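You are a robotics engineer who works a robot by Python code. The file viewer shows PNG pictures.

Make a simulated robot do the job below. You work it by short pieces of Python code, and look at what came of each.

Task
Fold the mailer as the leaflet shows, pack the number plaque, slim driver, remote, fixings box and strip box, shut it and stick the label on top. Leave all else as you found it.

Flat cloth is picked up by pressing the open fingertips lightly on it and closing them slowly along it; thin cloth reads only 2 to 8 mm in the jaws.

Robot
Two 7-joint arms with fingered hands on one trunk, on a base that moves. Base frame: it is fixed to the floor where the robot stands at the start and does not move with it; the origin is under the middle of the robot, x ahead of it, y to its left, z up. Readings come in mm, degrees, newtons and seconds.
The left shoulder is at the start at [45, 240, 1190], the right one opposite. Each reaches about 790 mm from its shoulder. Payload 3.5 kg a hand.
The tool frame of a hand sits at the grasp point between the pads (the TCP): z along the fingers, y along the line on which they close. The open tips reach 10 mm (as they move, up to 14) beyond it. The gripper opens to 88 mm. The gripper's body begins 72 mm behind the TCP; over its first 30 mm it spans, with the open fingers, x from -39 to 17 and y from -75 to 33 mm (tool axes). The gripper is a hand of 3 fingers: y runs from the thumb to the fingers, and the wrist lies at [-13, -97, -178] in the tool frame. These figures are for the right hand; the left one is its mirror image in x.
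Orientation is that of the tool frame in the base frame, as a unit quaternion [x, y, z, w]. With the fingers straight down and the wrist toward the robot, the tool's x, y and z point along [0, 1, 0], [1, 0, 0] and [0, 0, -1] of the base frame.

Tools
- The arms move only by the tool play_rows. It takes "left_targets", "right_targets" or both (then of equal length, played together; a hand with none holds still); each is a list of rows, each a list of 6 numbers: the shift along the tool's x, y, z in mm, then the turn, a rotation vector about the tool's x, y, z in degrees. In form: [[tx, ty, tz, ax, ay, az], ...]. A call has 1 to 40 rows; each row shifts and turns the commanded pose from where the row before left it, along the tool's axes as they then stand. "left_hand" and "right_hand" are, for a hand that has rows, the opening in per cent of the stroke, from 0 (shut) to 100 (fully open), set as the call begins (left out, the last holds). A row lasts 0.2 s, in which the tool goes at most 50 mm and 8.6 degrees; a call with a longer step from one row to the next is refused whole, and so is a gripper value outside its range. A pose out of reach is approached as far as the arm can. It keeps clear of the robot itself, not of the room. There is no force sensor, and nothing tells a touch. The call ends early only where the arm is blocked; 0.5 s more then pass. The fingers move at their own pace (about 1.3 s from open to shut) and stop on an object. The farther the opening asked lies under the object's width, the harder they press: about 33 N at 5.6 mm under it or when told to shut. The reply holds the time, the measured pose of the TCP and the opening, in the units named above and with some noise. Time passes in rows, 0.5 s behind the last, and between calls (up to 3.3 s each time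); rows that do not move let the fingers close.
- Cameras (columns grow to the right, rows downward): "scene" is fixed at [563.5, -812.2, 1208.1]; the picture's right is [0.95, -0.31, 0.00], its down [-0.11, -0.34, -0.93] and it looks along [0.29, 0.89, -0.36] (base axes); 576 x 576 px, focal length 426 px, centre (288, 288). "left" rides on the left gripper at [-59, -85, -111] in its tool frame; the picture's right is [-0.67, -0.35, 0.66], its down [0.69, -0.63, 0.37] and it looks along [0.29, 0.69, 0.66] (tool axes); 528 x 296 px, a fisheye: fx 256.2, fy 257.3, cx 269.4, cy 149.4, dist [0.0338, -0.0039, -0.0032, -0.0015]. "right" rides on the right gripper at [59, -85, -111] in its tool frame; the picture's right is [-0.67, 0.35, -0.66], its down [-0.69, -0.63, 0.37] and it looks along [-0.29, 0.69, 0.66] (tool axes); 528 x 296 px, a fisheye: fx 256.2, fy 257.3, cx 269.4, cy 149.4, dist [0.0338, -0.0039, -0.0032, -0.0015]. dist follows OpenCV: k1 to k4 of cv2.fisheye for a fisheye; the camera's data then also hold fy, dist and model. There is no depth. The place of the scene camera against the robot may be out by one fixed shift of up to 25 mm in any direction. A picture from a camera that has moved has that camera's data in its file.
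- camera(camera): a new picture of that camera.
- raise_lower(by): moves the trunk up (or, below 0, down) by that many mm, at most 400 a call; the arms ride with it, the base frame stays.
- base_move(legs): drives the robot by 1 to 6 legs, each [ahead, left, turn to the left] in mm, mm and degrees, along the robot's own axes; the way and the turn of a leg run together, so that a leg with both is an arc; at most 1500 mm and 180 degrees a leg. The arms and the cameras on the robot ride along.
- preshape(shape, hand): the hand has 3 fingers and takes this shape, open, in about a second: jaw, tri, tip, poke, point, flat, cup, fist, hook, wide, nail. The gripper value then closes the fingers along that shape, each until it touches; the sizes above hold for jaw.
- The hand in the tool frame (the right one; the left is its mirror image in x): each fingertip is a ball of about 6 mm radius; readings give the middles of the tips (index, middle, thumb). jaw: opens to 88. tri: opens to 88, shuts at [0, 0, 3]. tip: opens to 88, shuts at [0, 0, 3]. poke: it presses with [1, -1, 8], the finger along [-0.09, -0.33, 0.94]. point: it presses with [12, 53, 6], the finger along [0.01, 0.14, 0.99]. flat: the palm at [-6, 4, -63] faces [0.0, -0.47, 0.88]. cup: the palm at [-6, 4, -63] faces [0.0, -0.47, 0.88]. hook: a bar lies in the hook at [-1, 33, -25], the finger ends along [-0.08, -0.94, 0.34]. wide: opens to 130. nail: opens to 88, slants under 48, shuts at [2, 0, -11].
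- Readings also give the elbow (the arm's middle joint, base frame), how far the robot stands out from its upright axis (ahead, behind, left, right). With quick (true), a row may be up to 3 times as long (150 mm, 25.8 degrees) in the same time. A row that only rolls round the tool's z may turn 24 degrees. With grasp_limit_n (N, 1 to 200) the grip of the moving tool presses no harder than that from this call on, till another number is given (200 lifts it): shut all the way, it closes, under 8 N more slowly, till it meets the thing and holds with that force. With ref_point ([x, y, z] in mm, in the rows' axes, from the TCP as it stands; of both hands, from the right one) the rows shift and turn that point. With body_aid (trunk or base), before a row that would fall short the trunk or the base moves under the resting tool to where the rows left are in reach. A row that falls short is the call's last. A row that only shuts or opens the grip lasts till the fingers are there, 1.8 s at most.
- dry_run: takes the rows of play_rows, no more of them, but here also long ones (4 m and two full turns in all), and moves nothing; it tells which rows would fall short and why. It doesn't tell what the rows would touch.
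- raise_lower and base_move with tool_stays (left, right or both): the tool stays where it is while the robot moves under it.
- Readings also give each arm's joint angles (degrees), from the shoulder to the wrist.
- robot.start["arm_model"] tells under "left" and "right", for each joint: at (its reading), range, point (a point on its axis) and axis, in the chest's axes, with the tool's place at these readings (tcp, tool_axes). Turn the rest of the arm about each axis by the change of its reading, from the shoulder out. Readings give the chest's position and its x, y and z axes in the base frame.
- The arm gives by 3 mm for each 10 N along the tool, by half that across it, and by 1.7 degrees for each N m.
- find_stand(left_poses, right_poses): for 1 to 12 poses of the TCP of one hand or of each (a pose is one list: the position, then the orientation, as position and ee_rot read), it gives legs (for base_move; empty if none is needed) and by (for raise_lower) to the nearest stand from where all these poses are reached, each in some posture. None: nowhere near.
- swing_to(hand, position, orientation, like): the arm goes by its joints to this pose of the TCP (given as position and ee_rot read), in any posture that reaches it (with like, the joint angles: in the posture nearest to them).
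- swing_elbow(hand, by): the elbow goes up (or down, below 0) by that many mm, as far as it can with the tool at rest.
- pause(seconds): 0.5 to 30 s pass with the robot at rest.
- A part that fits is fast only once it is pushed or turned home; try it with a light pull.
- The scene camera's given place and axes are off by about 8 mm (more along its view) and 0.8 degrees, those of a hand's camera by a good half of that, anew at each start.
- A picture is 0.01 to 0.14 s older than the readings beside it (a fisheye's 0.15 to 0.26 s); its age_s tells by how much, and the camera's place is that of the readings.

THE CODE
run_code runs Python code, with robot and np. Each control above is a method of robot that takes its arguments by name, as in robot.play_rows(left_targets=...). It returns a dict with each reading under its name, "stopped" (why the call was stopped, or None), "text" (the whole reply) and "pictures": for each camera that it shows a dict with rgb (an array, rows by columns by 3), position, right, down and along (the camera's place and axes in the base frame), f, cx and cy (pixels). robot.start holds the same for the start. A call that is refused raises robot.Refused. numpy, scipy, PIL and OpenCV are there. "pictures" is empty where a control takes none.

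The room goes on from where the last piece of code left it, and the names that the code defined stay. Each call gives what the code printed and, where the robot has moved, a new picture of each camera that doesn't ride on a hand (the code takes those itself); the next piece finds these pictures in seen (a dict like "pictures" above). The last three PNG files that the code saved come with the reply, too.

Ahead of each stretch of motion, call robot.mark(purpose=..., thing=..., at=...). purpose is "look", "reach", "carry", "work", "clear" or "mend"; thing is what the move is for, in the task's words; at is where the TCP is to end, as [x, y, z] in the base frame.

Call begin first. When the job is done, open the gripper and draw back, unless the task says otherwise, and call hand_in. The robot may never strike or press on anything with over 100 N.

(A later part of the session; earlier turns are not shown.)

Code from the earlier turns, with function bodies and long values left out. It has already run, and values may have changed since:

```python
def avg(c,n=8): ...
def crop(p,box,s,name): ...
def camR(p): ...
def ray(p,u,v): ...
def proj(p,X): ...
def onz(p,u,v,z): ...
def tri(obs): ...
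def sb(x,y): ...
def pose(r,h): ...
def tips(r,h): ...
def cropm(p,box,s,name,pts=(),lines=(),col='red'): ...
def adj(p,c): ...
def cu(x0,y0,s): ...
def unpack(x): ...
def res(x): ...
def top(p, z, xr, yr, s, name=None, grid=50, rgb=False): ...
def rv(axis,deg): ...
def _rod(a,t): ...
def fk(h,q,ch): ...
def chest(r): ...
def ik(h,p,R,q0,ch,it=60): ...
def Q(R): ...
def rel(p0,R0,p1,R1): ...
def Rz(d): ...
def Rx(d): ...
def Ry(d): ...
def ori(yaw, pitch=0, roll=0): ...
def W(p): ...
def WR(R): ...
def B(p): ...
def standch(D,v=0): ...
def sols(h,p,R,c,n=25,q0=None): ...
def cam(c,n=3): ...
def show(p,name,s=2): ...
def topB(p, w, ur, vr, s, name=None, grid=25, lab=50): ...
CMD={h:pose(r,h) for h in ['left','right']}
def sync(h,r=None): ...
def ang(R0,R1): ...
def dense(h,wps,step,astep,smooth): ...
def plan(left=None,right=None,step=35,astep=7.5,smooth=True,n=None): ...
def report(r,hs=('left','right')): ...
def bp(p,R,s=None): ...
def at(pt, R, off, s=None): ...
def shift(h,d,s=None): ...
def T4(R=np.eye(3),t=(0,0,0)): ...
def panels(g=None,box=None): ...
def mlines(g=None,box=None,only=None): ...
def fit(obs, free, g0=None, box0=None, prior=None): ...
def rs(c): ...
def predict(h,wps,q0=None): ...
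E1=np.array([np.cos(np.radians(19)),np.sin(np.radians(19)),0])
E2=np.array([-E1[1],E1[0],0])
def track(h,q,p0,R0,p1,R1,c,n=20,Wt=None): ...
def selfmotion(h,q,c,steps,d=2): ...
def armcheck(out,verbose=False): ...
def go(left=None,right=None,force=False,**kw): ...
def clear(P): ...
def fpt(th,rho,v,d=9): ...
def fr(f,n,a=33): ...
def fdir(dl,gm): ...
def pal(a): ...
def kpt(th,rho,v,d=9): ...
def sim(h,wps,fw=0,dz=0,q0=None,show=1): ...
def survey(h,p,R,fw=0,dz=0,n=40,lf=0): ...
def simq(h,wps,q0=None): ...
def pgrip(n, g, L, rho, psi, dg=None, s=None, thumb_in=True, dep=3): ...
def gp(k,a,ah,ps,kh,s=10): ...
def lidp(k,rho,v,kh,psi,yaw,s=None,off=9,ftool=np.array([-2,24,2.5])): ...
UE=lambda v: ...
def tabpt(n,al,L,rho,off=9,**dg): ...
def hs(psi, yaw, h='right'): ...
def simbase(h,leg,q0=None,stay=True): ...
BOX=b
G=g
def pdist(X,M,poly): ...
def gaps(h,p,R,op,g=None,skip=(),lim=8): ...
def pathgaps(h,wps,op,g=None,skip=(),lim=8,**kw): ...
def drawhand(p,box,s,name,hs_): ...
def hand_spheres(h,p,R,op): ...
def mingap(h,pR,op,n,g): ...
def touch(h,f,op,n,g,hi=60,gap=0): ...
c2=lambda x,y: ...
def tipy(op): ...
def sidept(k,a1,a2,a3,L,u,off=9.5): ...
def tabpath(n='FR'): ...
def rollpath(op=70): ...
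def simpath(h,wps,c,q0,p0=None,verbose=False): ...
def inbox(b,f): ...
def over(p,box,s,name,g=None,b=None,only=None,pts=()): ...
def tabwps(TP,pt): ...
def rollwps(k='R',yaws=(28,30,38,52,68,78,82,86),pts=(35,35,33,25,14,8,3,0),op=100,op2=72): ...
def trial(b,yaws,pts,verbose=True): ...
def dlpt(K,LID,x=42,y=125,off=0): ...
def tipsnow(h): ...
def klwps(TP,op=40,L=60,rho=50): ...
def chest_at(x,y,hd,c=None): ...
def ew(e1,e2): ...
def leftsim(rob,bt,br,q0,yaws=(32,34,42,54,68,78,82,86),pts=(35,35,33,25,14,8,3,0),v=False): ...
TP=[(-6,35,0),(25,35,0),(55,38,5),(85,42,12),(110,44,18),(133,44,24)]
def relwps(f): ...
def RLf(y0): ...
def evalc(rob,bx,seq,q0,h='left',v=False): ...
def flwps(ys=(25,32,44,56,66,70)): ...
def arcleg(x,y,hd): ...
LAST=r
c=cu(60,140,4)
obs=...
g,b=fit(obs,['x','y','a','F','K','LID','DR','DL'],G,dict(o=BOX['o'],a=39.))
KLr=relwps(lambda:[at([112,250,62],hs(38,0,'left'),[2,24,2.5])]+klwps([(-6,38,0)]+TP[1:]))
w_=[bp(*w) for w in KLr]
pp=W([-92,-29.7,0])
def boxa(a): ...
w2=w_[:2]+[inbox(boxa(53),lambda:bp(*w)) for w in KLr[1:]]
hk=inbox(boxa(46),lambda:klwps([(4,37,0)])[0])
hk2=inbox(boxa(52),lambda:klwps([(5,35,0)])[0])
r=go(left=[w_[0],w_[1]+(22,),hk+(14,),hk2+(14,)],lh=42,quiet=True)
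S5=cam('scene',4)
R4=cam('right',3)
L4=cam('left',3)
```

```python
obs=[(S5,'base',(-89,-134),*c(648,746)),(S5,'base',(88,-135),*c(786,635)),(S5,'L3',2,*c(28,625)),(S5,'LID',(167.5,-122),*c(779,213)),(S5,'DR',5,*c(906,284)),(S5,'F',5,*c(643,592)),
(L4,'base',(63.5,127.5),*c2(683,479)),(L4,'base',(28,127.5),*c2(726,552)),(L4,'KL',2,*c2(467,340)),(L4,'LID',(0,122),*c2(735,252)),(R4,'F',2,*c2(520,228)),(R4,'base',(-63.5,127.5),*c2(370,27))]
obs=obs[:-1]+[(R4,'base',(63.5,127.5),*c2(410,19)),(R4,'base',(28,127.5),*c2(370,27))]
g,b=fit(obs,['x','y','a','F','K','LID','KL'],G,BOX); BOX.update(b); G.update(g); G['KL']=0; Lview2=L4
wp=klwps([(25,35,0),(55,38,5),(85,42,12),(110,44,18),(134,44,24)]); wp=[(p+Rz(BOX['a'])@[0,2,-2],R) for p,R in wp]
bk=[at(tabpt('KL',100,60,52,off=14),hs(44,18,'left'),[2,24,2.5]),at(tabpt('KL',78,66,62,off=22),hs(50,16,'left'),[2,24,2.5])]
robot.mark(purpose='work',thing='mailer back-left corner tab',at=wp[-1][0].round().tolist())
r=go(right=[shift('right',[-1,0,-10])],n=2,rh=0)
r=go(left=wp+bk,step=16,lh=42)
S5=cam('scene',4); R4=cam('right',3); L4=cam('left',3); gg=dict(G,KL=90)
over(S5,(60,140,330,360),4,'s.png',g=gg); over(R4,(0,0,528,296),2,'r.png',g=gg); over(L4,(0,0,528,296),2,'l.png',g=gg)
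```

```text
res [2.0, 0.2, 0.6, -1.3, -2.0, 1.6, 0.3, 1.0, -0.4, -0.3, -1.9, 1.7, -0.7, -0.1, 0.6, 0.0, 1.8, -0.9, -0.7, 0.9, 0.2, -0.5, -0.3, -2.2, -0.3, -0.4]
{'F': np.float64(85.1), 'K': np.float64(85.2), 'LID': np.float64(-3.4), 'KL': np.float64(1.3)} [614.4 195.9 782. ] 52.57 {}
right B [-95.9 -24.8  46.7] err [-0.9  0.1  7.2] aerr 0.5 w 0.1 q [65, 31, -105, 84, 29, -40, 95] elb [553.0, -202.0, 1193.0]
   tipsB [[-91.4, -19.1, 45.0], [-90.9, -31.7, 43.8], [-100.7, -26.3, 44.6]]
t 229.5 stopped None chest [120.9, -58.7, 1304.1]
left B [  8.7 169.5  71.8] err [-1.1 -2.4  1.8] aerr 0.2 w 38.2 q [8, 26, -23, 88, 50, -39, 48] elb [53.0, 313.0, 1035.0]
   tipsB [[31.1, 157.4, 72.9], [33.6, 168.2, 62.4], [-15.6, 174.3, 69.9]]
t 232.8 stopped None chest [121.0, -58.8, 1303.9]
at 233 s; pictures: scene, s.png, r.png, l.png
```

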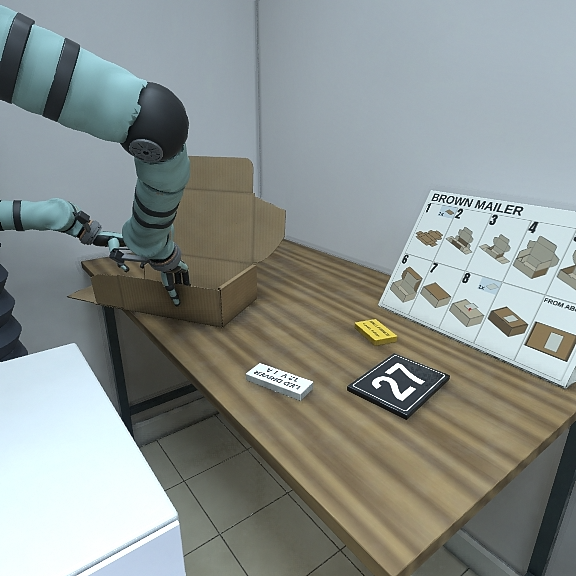

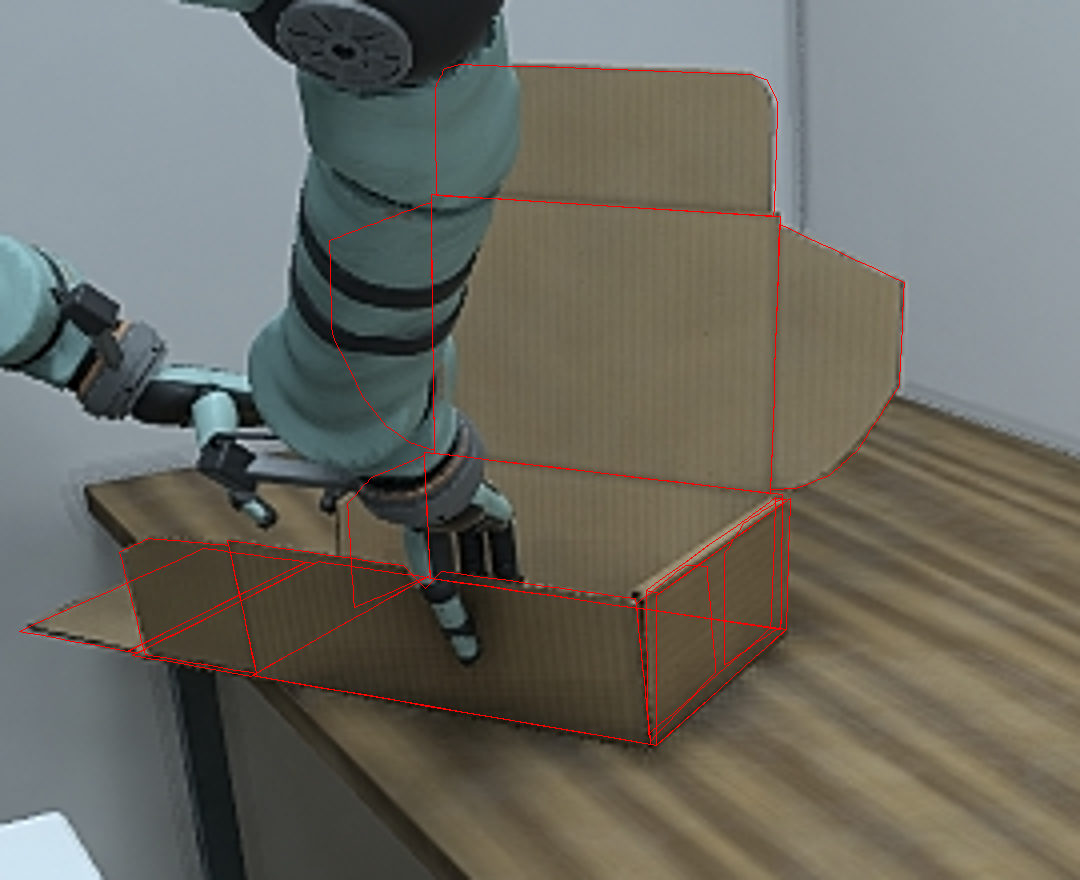

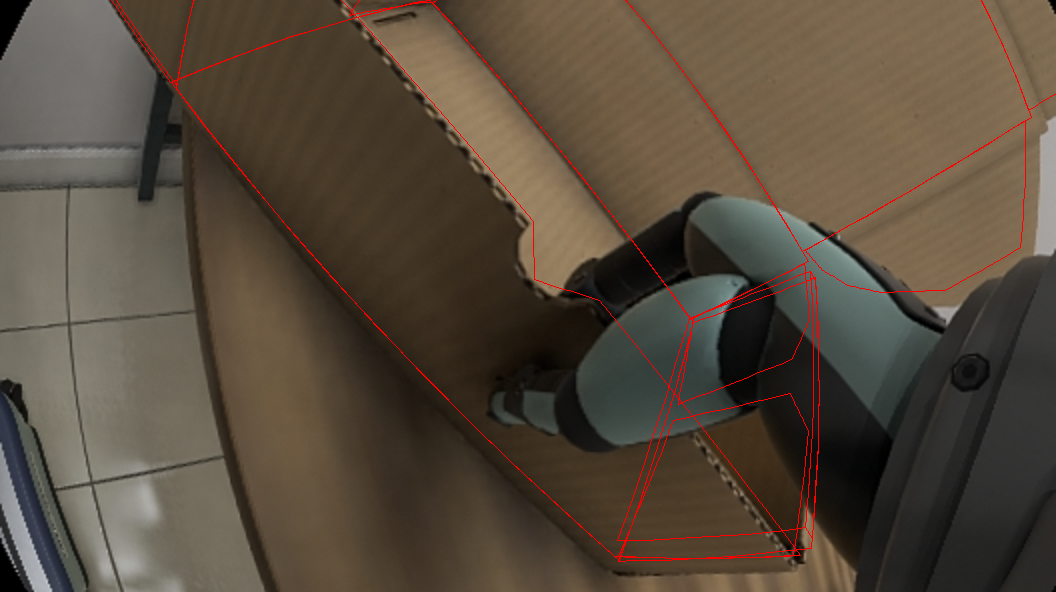

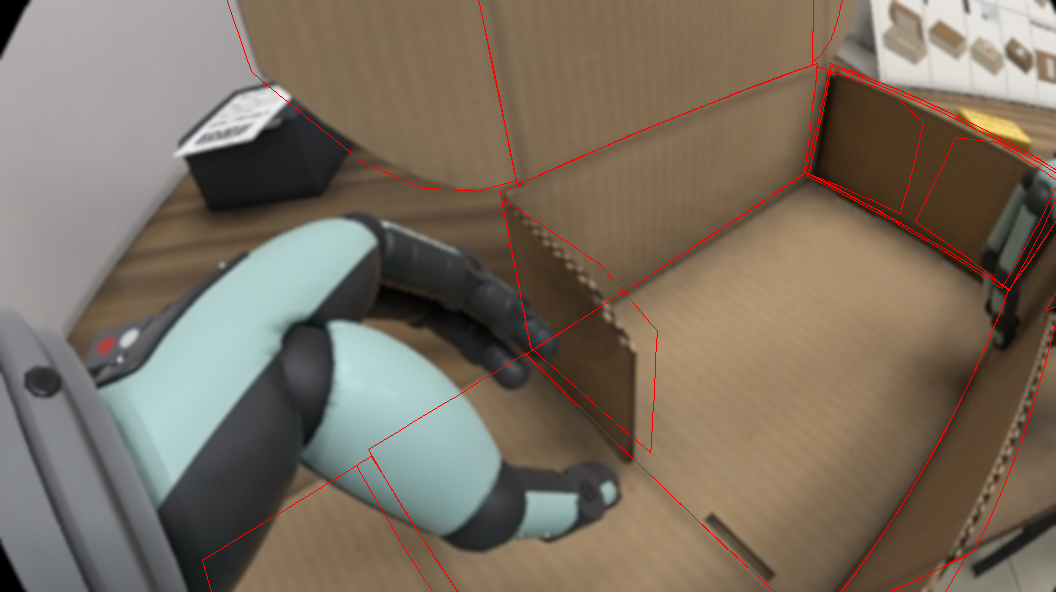

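```python
obs=[(S5,'base',(-89,-134),*c(651,746)),(S5,'base',(88,-135),*c(786,635)),(S5,'L3',2,*c(28,628)),(S5,'LID',(167.5,-122),*c(777,213)),(S5,'F',5,*c(641,598)),(S5,'FL',1,*c(140,651)),
(L4,'base',(-28,127.5),*c2(709,516)),(L4,'base',(-63.5,127.5),*c2(772,578)),(L4,'KL',1,*c2(632,462)),(L4,'KL',2,*c2(636,348)),(L4,'KL',4,*c2(505,199)),(L4,'LID',(0,122),*c2(521,188)),(L4,'base',(86,-126),*c2(815,179)),(R4,'F',2,*c2(526,226)),(R4,'base',(63.5,127.5),*c2(415,15)),(R4,'base',(28,127.5),*c2(376,23)),(R4,'base',(-88,-134),*c2(615,574))]
g,b=fit(obs,['x','y','a','F','K','LID','KL'],dict(G,KL=88),BOX); BOX.update(b); G.update(g)
fl=flwps((60,60,62,64,68,72)); fl=[(p+Rz(BOX['a'])@[0,1.5,-1.5],R) for p,R in fl]
tr=[bp([-15,235,85],hs(62,25,'left')),at([-85,245,62],ori(-52,4),[2,56,-11]),at([-122,222,52],ori(-60,6),[2,56,-11])]
pathgaps('left',tr+fl[:1],100,lim=8)
_=simpath('left',tr+fl,chest(LAST),LAST['left_joint angles'],CMD['left'],True)
print([int(np.linalg.norm((p+R@[-59,-90,-119])[:2]-[144,-49])) for p,R in tr+fl])
```

```text
res [-0.3, 1.0, 0.6, -0.5, -1.1, 0.2, 0.1, 1.4, -3.3, 1.1, 1.4, 0.5, 1.3, -0.8, 2.1, -1.0, 0.5, 1.7, 0.0, -0.7, 1.1, -1.2, 1.0, -2.2, -2.7, -0.3, -1.0, -1.9, -0.0, -0.5, -0.8, 0.6, -0.2, -2.1]
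{'F': np.float64(84.6), 'K': np.float64(85.8), 'LID': np.float64(-2.4), 'KL': np.float64(83.4)} [613.3 193.8 782. ] 51.44 {}
   [  5.  39. -25.  99.  55. -47.  45.] [   8.  352. 1063.] [691. 639. 175.] 0.1
   [-10.  43. -33. 115.  30. -46.  29.] [ -70.  333. 1075.] [746. 619. 166.] 0.0
   [ -9.  44. -39. 114.  28. -40.  22.] [ -68.  333. 1074.] [755. 601. 168.] 0.0
   [ -6.  37. -40. 109.  26. -41.  22.] [ -44.  316. 1053.] [727. 575. 168.] 0.0
   [ -1.  41. -40. 107.  33. -43.  22.] [ -22.  342. 1063.] [727. 575. 174.] 0.0
   [  8.  42. -43. 102.  42. -46.  21.] [  18.  364. 1071.] [746. 595. 166.] 0.0
   [ 15.  40. -46.  97.  47. -50.  20.] [  55.  370. 1073.] [749. 598. 166.] 0.0
   [ 20.  38. -48.  93.  52. -49.  15.] [  82.  371. 1077.] [743. 592. 173.] 0.0
   [ 24.  35. -51.  90.  54. -48.  11.] [ 105.  366. 1076.] [731. 576. 181.] 0.0
[392, 278, 254, 244, 279, 312, 331, 341, 341]
at 233 s; pictures: none, as the robot has not moved
```

```python
def flw(al,yw,pt,rho=46,extra=0):
    f=lambda of: at(tabpt('FL',al,60,rho,off=of),ori(-yw,pt),[2,56,-11]); p,R=f(touch('left',f,100,'FL',{'FL':al})+extra); return (p+Rz(BOX['a'])@[0,1.5,-1.5],R)
fl=[flw(-10,60,7),flw(20,60,5),flw(50,62,2),flw(80,64,0),flw(105,68,0),flw(137,74,0)]
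print(gaps('left',*fl[-1],100,{'FL':137},lim=12))
bk=[flw(105,68,0),flw(74,60,0,52,8)]
robot.mark(purpose='reach',thing='mailer front-left corner tab',at=fl[0][0].round().tolist())
r=go(left=tr+fl[:1],lh=100)
robot.mark(purpose='work',thing='mailer front-left corner tab',at=fl[-1][0].round().tolist())
r=go(left=fl[1:]+bk,step=16); report(r,['right'])
S5=cam('scene',4); R4=cam('right',3); L4=cam('left',3); gg=dict(G,FL=90)
over(S5,(60,140,330,360),4,'s.png',g=gg); over(R4,(0,0,528,296),2,'r.png',g=gg); over(L4,(0,0,528,296),2,'l.png',g=gg)
```

```text
['FL:index2 0']
left B [-148.   231.    24.8] err [-0.3 -2.6  0.8] aerr 0.2 w 81.9 q [-6, 37, -40, 110, 26, -42, 22] elb [-45.0, 318.0, 1050.0]
   tipsB [[-128.7, 188.3, 27.3], [-114.3, 193.1, 27.9], [-172.5, 274.3, 17.8]]
t 235.4 stopped None chest [119.8, -58.5, 1302.4]
left B [-70.  211.3  47.1] err [-0.1 -2.4  2.9] aerr 0.3 w 82.9 q [11, 40, -42, 103, 43, -53, 26] elb [37.0, 365.0, 1068.0]
   tipsB [[-51.1, 164.8, 45.3], [-36.3, 173.4, 44.2], [-94.8, 255.0, 46.1]]
t 238.8 stopped None chest [120.1, -58.2, 1302.4]
right B [-92.9 -26.3  46.4] err [-0.7 -0.   6.9] aerr 0.4 w 0.1 q [65, 31, -105, 83, 29, -40, 95] elb [553.0, -202.0, 1193.0]
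   tipsB [[-88.9, -21.1, 43.9], [-87.7, -33.1, 43.4], [-96.4, -27.4, 44.7]]
t 238.8 stopped None chest [120.1, -58.2, 1302.4]
at 239 s; pictures: scene, s.png, r.png, l.png
```

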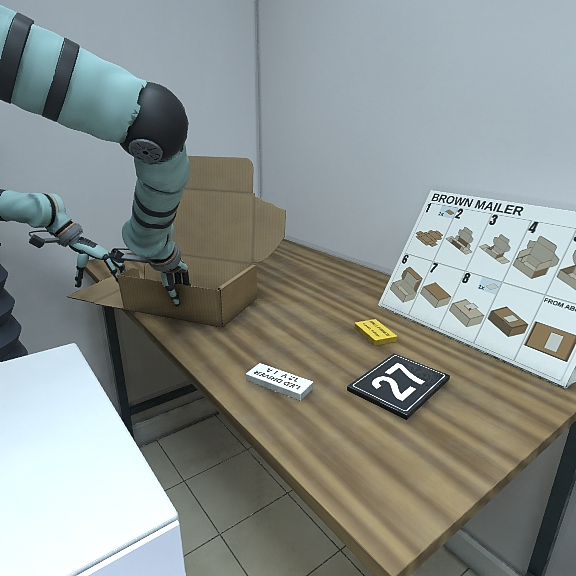

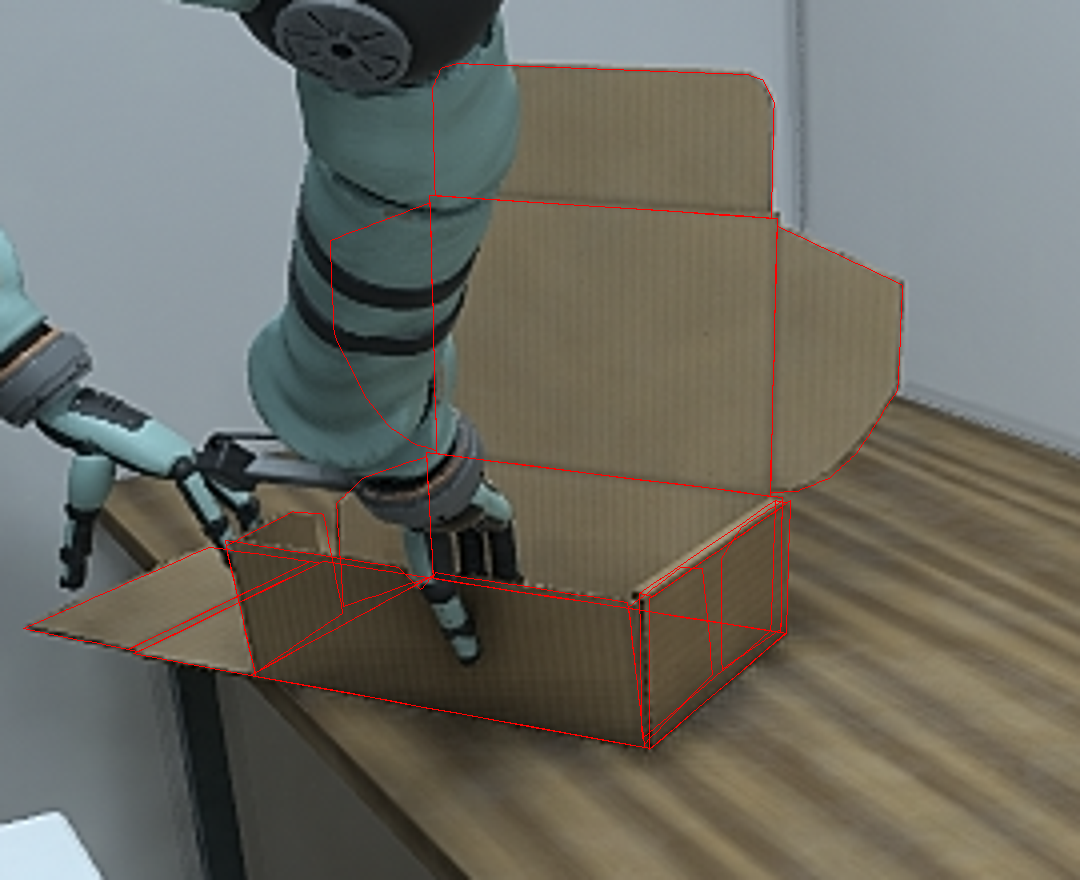

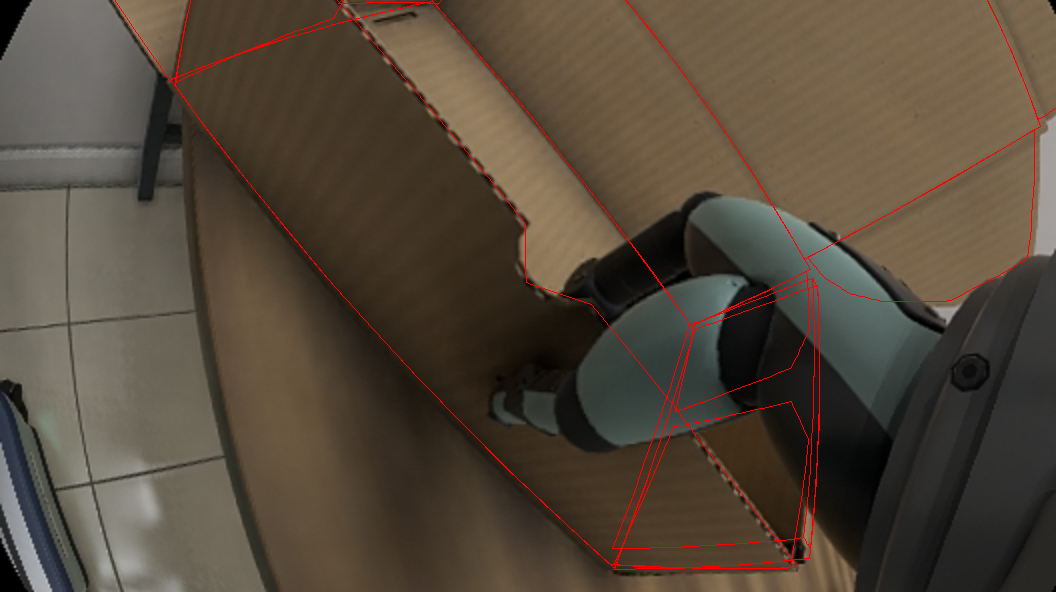

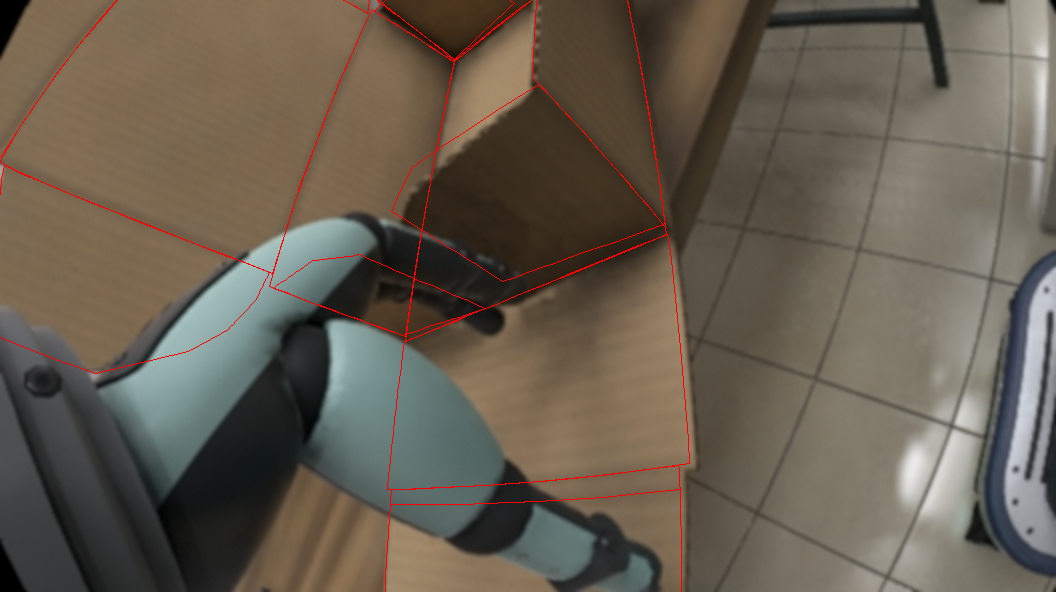

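```python
G.update(FL=86,KL=85,F=88)
y0=44; ys=(y0,y0+2,y0+6,56,68,78,82,86); pts=(35,35,33,25,14,8,3,0)
wp,st=rollwps('L',ys,pts); cor=lambda w:(w[0]+Rz(BOX['a'])@[0,2,-1.5],w[1]); wp=[cor(w) for w in wp]
d=np.array([np.cos(np.radians(y0)),-np.sin(np.radians(y0)),0]); t0=np.array([-62,284,0])
pre=[cor(at(t0-62*d+[0,0,38],ori(-y0-4,15),[2,50,2])),cor(at(t0-46*d+[0,0,-24],ori(-y0,33),[2,50,2])),cor(at(t0-4*d+[0,0,-36],ori(-y0,35),[2,50,2]))]
for w,(g,o_) in zip(wp,st): print(B(w[0]).round(),B(w[0]+w[1]@[2,tipy(o_),2]).round(),gaps('left',*w,o_,g,lim=14))
pathgaps('left',pre,100,lim=8)
_=simpath('left',pre+wp[1:6]+[bp([0,112,80],ori(-86,4)),bp([0,112,38],ori(-86,4)),bp([0,133,21],ori(-86,4))],chest(LAST),LAST['left_joint angles'],CMD['left'],True)
print([int(min(np.linalg.norm((p+R@t)[:2]-[144,-49])-r0 for t,r0 in (([-59,-90,-119],25),([13,-97,-178],50)))) for p,R in pre+wp[:4]])
```

```text
[-92. 308. -74.] [-60. 280. -47.] ['L3:middle1 1']
[-91. 316. -31.] [-60. 287.  -4.] ['L3:index1 1']
[-87. 300.  45.] [-58. 269.  70.] ['L3:index1 2']
[-70. 237. 117.] [-42. 200. 137.] ['L3:index2 1']
[-31. 148. 143.] [-15. 114. 150.] ['L3:index3 1']
[-13. 111. 112.] [ -3.  74. 115.] ['L1:thumb3 14', 'L2:thumb3 13', 'L3:index3 -2']
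[ -7. 109.  72.] [-0. 72. 72.] ['FL:thumb3 1', 'L1:thumb3 5', 'L2:thumb2 8', 'L3:middle3 -3']
[-5. 72. 81.] [ 0. 34. 79.] ['L2:thumb2 5', 'L3:thumb3 -5']
18 [-120.  339.  -58.] ['L3:middle2 5']
19 [-109.  328.  -62.] ['L3:middle1 -3']
20 [-97. 317. -65.] ['L3:middle1 -6']
   [-27.  46. -26. 110.  14. -14.  22.] [-144.  305. 1105.] [749. 596. 158.] 0.0
   [-21.  27. -24.  77.  -3.  28.   6.] [ -96.  242. 1043.] [674. 663. 169.] 0.1
   [-14.  24. -25.  68.  -4.  31.   5.] [ -53.  245. 1026.] [661. 655. 245.] 0.1
   [-16.  29. -25.  78.  -2.  24.   9.] [ -74.  260. 1038.] [661. 655. 235.] 0.1
   [-19.  38. -26. 100.   4.   6.  18.] [-102.  294. 1067.] [683. 663. 194.] 0.1
   [ -5.  47. -34. 115.  19. -24.  30.] [ -52.  360. 1086.] [728. 634. 147.] 0.0
   [ 29.  49. -53. 106.  47. -38.  29.] [  90.  420. 1129.] [777. 612. 132.] 0.1
   [ 45.  45. -69.  89.  68. -31.   9.] [ 166.  417. 1158.] [776. 607. 137.] 0.2
   [ 51.  41. -77.  76.  94. -29. -20.] [ 199.  406. 1166.] [758. 607. 164.] 0.2
   [ 47.  35. -75.  66. 100. -28. -32.] [ 201.  384. 1138.] [730. 616. 186.] 0.1
   [ 44.  36. -73.  65. 103. -28. -39.] [ 187.  384. 1127.] [730. 616. 202.] 0.1
[269, 257, 264, 263, 273, 277, 281]
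at 239 s; pictures: none, as the robot has not moved
```

```python
robot.mark(purpose='reach',thing='mailer left side flap',at=pre[-1][0].round().tolist())
r=go(left=[pre[0],pre[1],pre[2]+(22,)],right=[shift('right',[2.5,0,-1])],lh=100,rh=0)
robot.mark(purpose='work',thing='mailer left side wall and inner flap',at=wp[5][0].round().tolist())
r=go(left=wp[1:4],step=24,quiet=True)
r=go(left=wp[4:6],lh=72,step=20); report(r,['right'])
S5=cam('scene',4); R4=cam('right',3); L4=cam('left',3); gg=dict(G,**st[5][0])
over(S5,(60,140,330,360),4,'s.png',g=gg); over(R4,(0,0,528,296),2,'r.png',g=gg); over(L4,(0,0,528,296),2,'l.png',g=gg)
```

```text
left B [-97.7 312.7 -63.4] err [-1.1 -3.9  1.1] aerr 0.2 w 82.9 q [-14, 24, -26, 68, -1, 31, 3] elb [-50.0, 246.0, 1030.0]
   tipsB [[-72.3, 278.7, -36.4], [-60.5, 290.0, -37.1], [-126.6, 341.2, -93.0]]
right B [-93.7 -26.4  43.8] err [-3.9 -0.2  5.3] aerr 0.4 w 0.1 q [65, 31, -105, 83, 29, -39, 95] elb [555.0, -202.0, 1192.0]
   tipsB [[-89.7, -21.6, 41.0], [-89.3, -35.0, 41.3], [-98.2, -25.8, 41.8]]
t 242.2 stopped None chest [118.1, -60.6, 1302.5]
left B [-12.9 106.3 114.1] err [-0.1 -4.3  2.1] aerr 0.5 w 64.0 q [41, 42, -62, 89, 69, -37, 6] elb [158.0, 408.0, 1138.0]
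   tipsB [[-9.4, 66.5, 117.3], [5.7, 71.9, 117.2], [-20.6, 142.6, 105.2]]
t 246.8 stopped None chest [120.4, -60.4, 1303.1]
right B [-93.4 -26.5  43.7] err [-3.7 -0.2  5.2] aerr 0.3 w 0.1 q [65, 31, -105, 83, 29, -39, 94] elb [552.0, -200.0, 1196.0]
   tipsB [[-89.4, -21.6, 40.9], [-89.0, -35.0, 41.2], [-97.8, -25.7, 40.8]]
t 246.8 stopped None chest [120.4, -60.4, 1303.1]
at 247 s; pictures: scene, s.png, r.png, l.png
```

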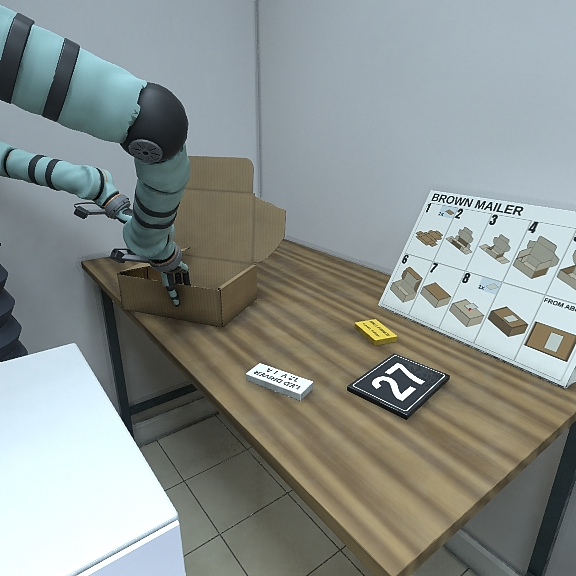

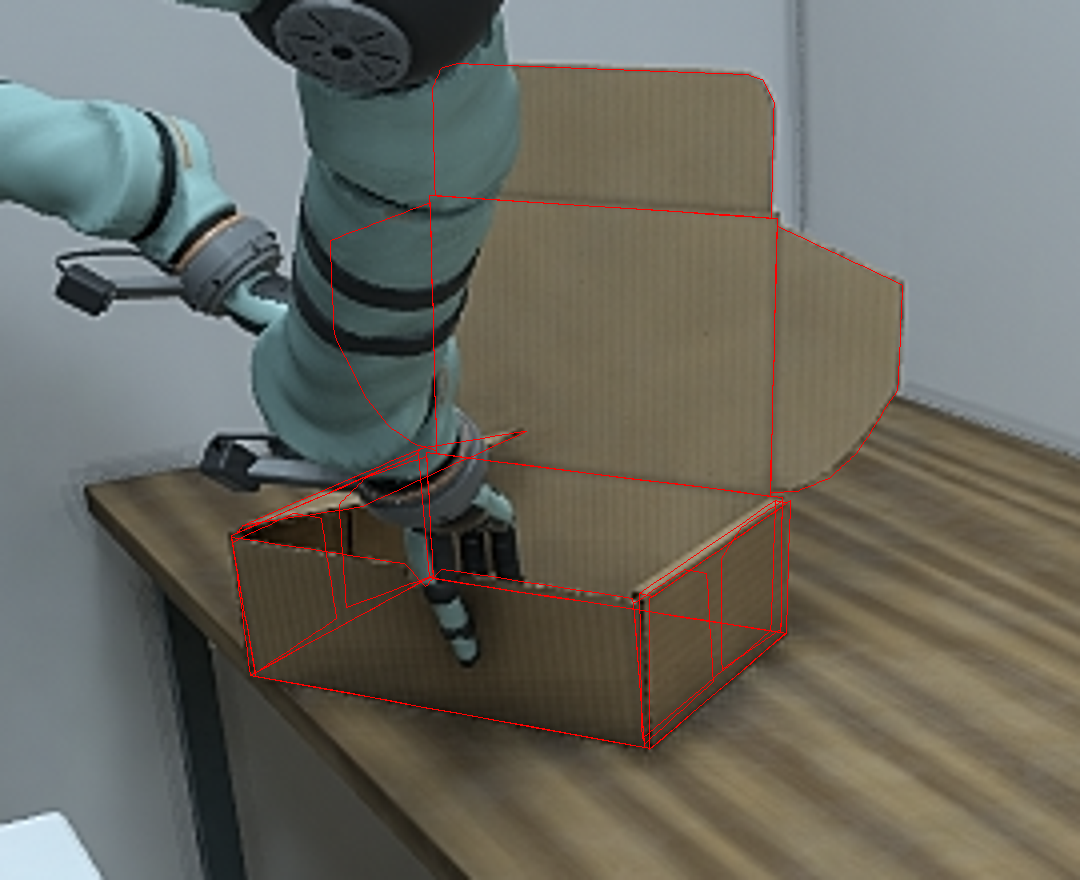

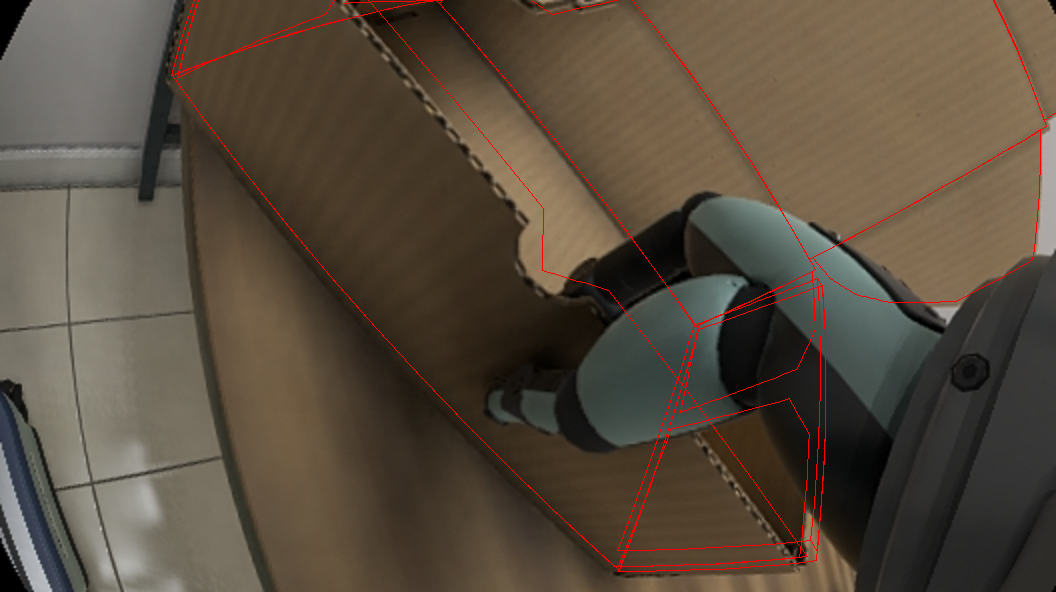

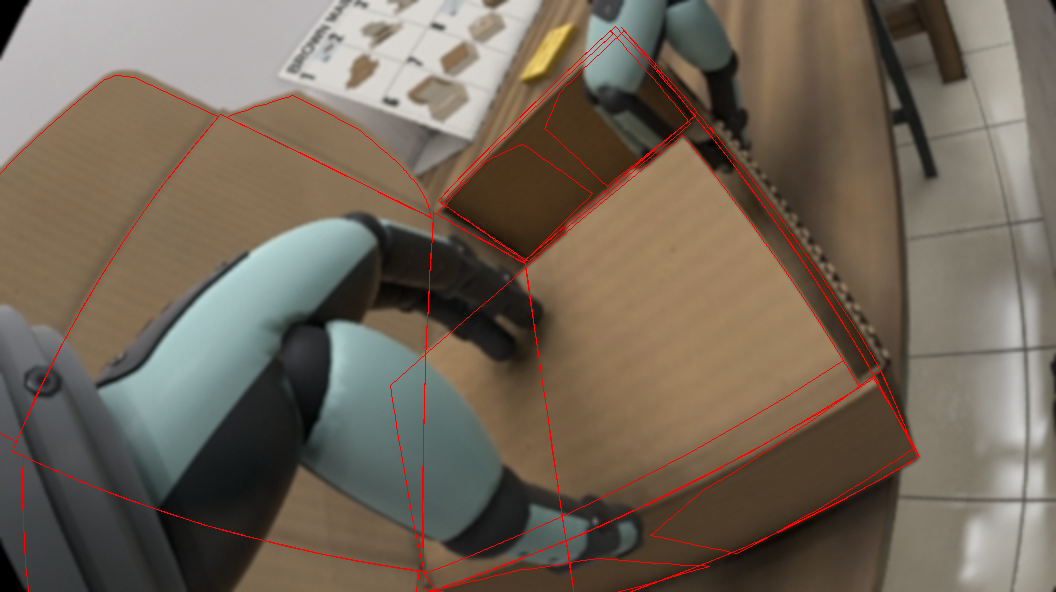

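```python
er=np.array([0,4.3,-2.1])
r=go(left=[bp(np.array([-6,111,101])+er,ori(-85,6)),bp(np.array([-3,112,84])+er,ori(-86,4))],right=[shift('right',[3,0,-1])],n=5,lh=72,rh=0); print(r['left_fingertips'])
S5=cam('scene',4); L4=cam('left',3); gg=dict(G,L1=90,L2=50,L3=55)
over(S5,(90,230,280,340),6,'s.png',g=gg,only=['L1','L2','L3','F']); over(L4,(0,0,528,296),2,'l.png',g=gg,only=['L1','L2','L3','F'])
```

```text
left B [ -3.8 113.1  85.2] err [-0.8 -3.2  3.3] aerr 0.3 w 63.0 q [45, 40, -66, 78, 88, -37, -17] elb [182.0, 399.0, 1146.0]
   tipsB [[-6.3, 74.6, 85.1], [8.3, 76.2, 85.8], [-6.2, 151.9, 79.5]]
right B [-90.  -26.6  44.4] err [-3.3 -0.3  6.9] aerr 0.1 w 0.1 q [65, 30, -105, 82, 30, -38, 94] elb [554.0, -198.0, 1196.0]
   tipsB [[-86.5, -21.8, 41.6], [-85.6, -35.1, 41.9], [-94.8, -25.9, 40.7]]
t 248.3 stopped None chest [119.6, -59.9, 1302.4]
[[-5.2, 38.2, 2.9], [9.4, 37.6, 2.2], [0.3, -39.1, 2.8]]
at 248 s; pictures: scene, s.png, l.png
```

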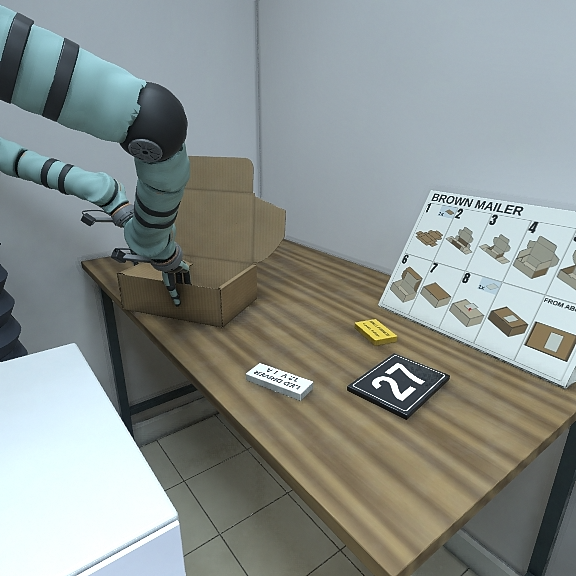

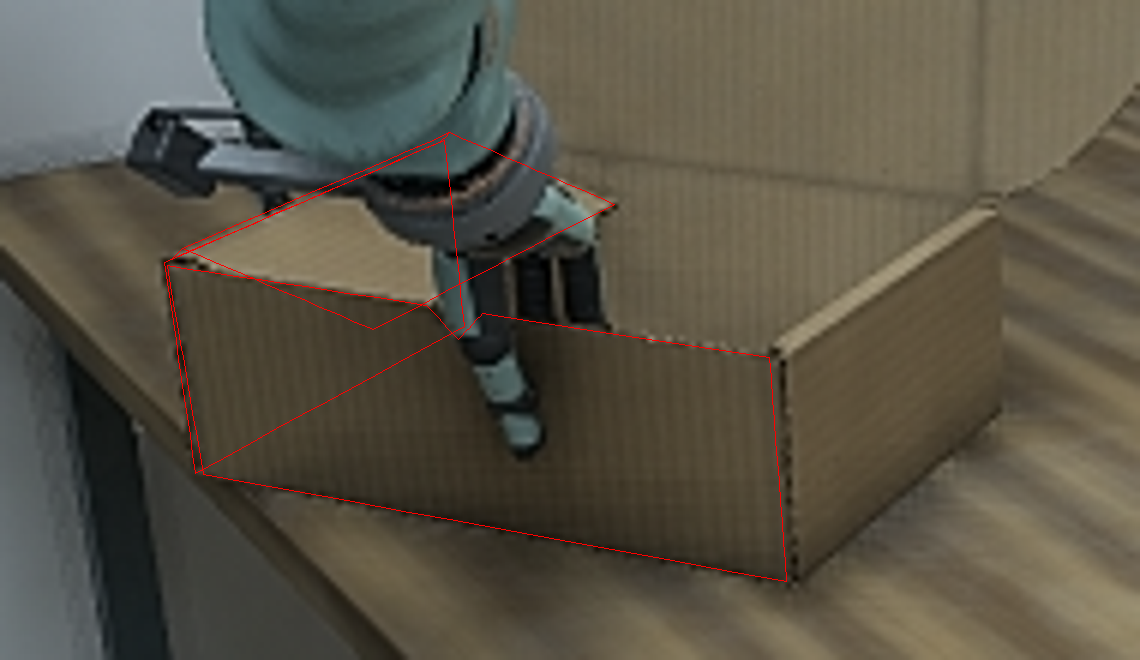

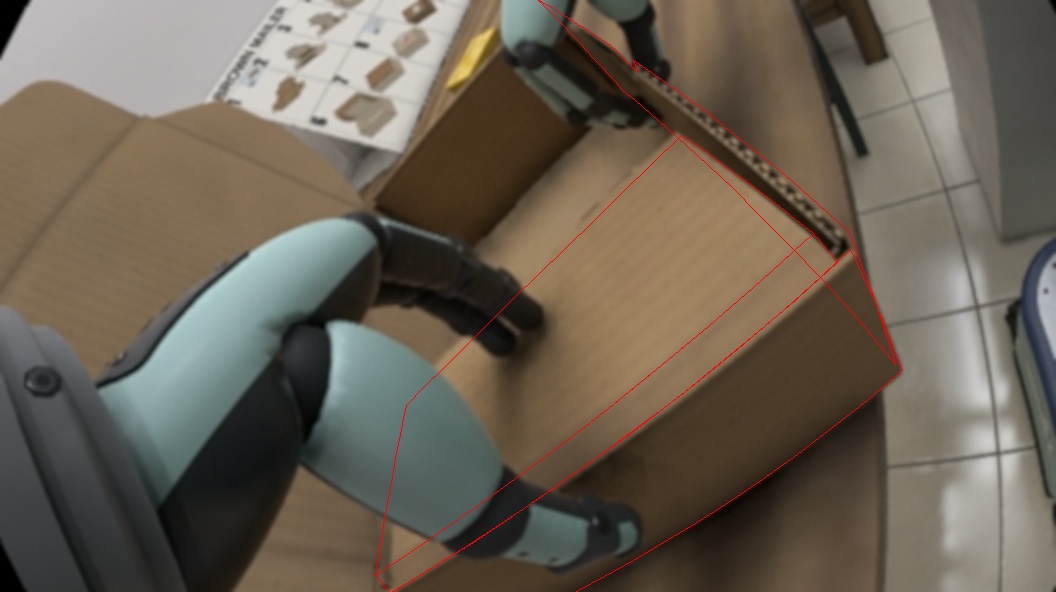

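```python
er=np.array([0.8,3.2,-3.0])
r=go(left=[bp(np.array([-1,111.5,60])+er,ori(-87,4)),bp(np.array([0,112,38])+er,ori(-88,4))],n=5,lh=72)
r=go(left=[bp(np.array([0,131,31])+er,ori(-88,4))],n=5,lh=0,hold=4,grasp_limit_n=200); print(r['left_fingertips']); report(r,['right'])
S5=cam('scene',4); L4=cam('left',3); gg=dict(G,L1=90,L2=90,L3=90)
crop(S5,(90,230,280,340),6,'s.png'); over(L4,(0,0,528,296),2,'l.png',g=gg,only=['L1','L2','F'])
```

```text
left B [ -0.4 113.   38. ] err [-1.2 -2.2  3. ] aerr 0.6 w 63.3 q [42, 33, -63, 66, 97, -37, -36] elb [188.0, 373.0, 1114.0]
   tipsB [[-4.4, 74.5, 38.2], [11.4, 74.9, 38.0], [-1.4, 151.7, 32.1]]
t 249.8 stopped None chest [119.6, -59.9, 1302.4]
left B [  0.9 131.   29.8] err [ 0.1 -3.2  1.8] aerr 0.5 w 48.9 q [40, 34, -62, 66, 99, -37, -39] elb [177.0, 378.0, 1117.0]
   tipsB [[-3.1, 90.5, 30.3], [12.4, 90.0, 30.4], [0.2, 150.5, 25.4]]
t 252.1 stopped None chest [119.9, -59.8, 1302.4]
[[-5.3, 40.3, 2.6], [10.2, 41.3, 2.6], [-0.1, -19.7, 2.9]]
right B [-89.8 -26.7  44.4] err [-3.1 -0.4  6.9] aerr 0.2 w 0.1 q [65, 30, -105, 82, 30, -38, 94] elb [554.0, -198.0, 1196.0]
   tipsB [[-86.3, -21.9, 41.6], [-85.4, -35.2, 41.9], [-94.6, -26.0, 40.7]]
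t 252.1 stopped None chest [119.9, -59.8, 1302.4]
at 253 s; pictures: scene, s.png, l.png
```

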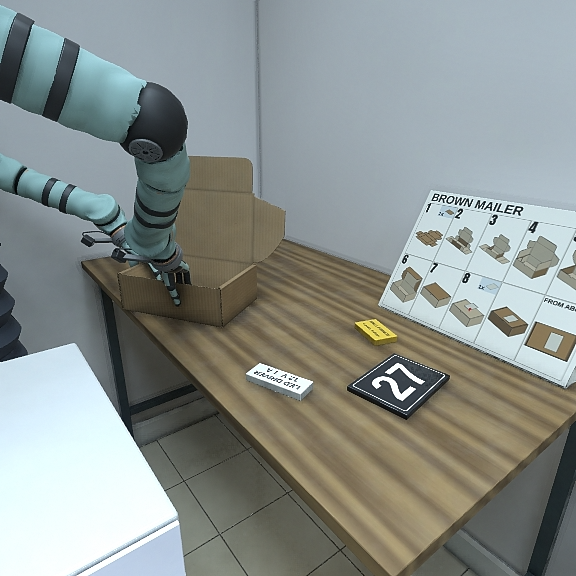

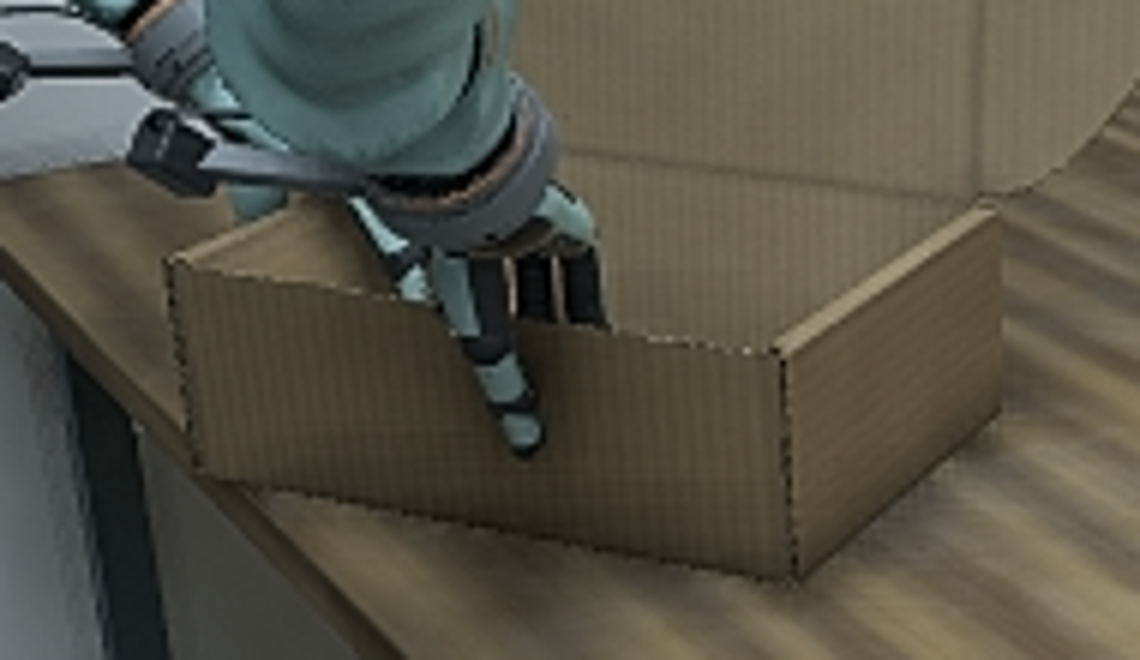

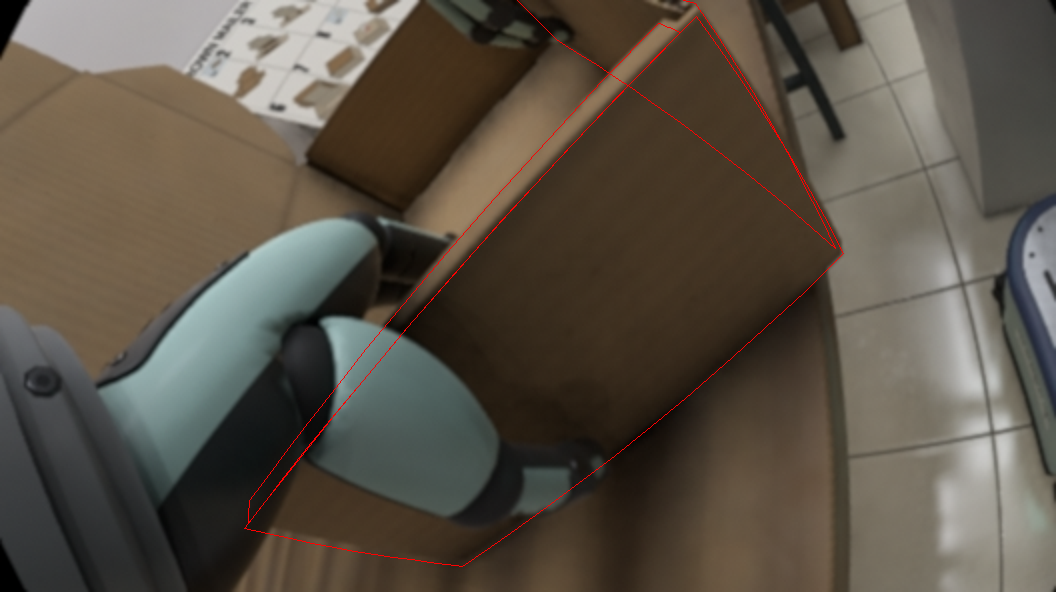

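```python
print(tipsnow('left').round(1))
S5=cam('scene',4); L4=cam('left',3)
crop(S5,(90,230,280,340),6,'s.png'); over(L4,(0,0,528,296),2,'l.png',g=gg,only=['L1','L2','F'])
```

```text
[[ -3.3  91.1  30. ]
 [ 11.5  90.1  30. ]
 [  0.3 142.6  27. ]]
at 254 s; pictures: scene, s.png, l.png
```

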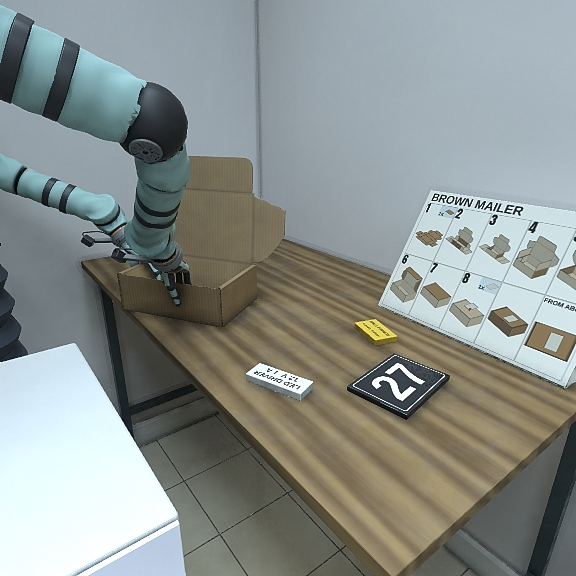

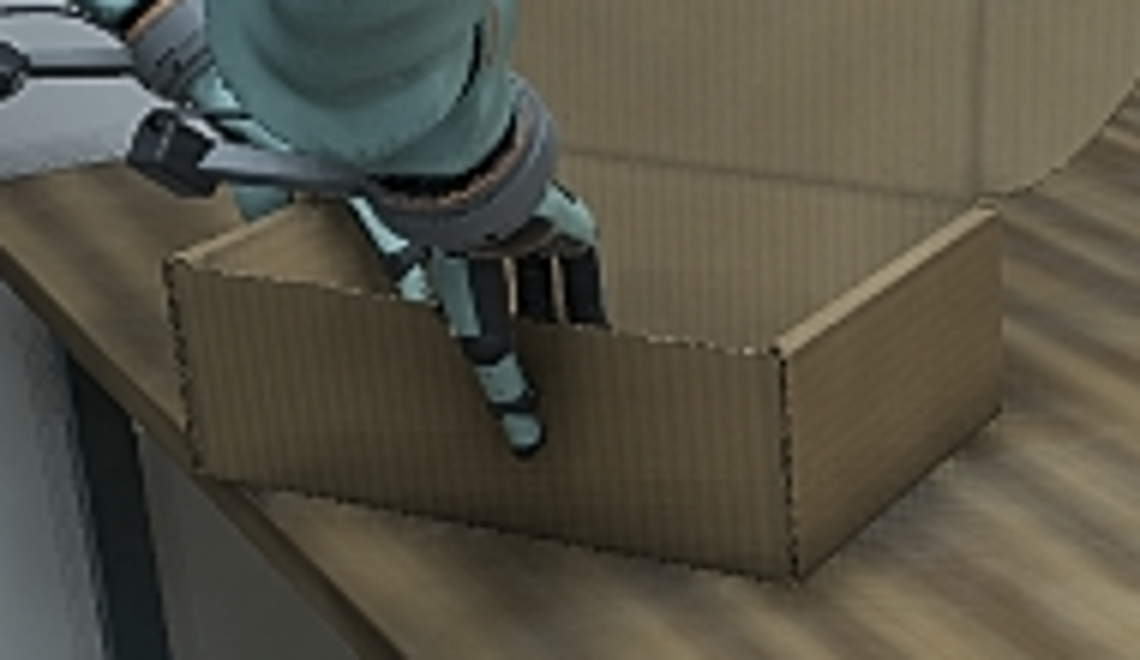

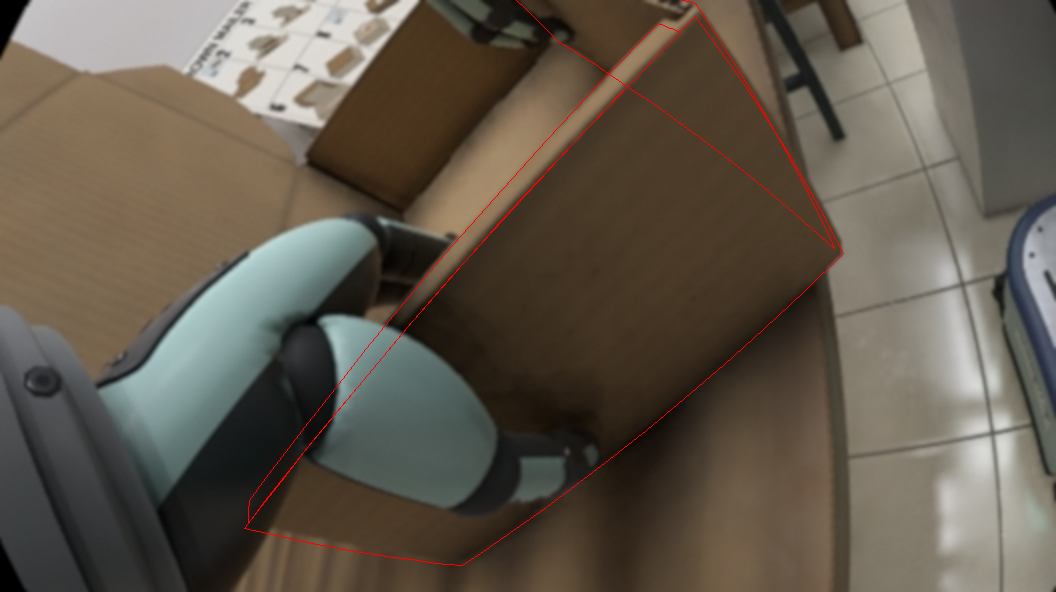

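```python
r=go(left=[CMD['left']],n=1,lh=0,hold=3); print(r['left_fingertips']); report(r,['right'])
S5=cam('scene',4); L4=cam('left',3); print(tipsnow('left').round(1))
crop(S5,(90,230,280,340),6,'s.png'); over(L4,(0,0,528,296),2,'l.png',g=gg,only=['L1','L2','F'])
```

```text
left B [  2.9 134.8  29.1] err [2.1 0.6 1.1] aerr 0.3 w 21.8 q [40, 35, -62, 66, 98, -37, -38] elb [176.0, 377.0, 1114.0]
   tipsB [[-0.0, 112.6, 27.5], [12.3, 109.8, 29.0], [3.4, 135.8, 28.8]]
t 254.9 stopped None chest [119.9, -58.2, 1302.3]
[[-3.8, 21.9, 3.2], [8.4, 25.3, 1.9], [0.6, -1.0, 0.2]]
right B [-86.8 -26.7  43.4] err [-0.1 -0.4  5.9] aerr 0.4 w 0.1 q [65, 31, -105, 82, 30, -38, 94] elb [551.0, -200.0, 1196.0]
   tipsB [[-83.3, -22.0, 40.6], [-82.4, -35.2, 40.9], [-91.6, -26.1, 39.7]]
t 254.9 stopped None chest [119.9, -58.2, 1302.3]
[[ -2.8 108.1  29. ]
 [ 10.4 105.9  30. ]
 [  1.3 131.9  30. ]]
at 255 s; pictures: scene, s.png, l.png
```

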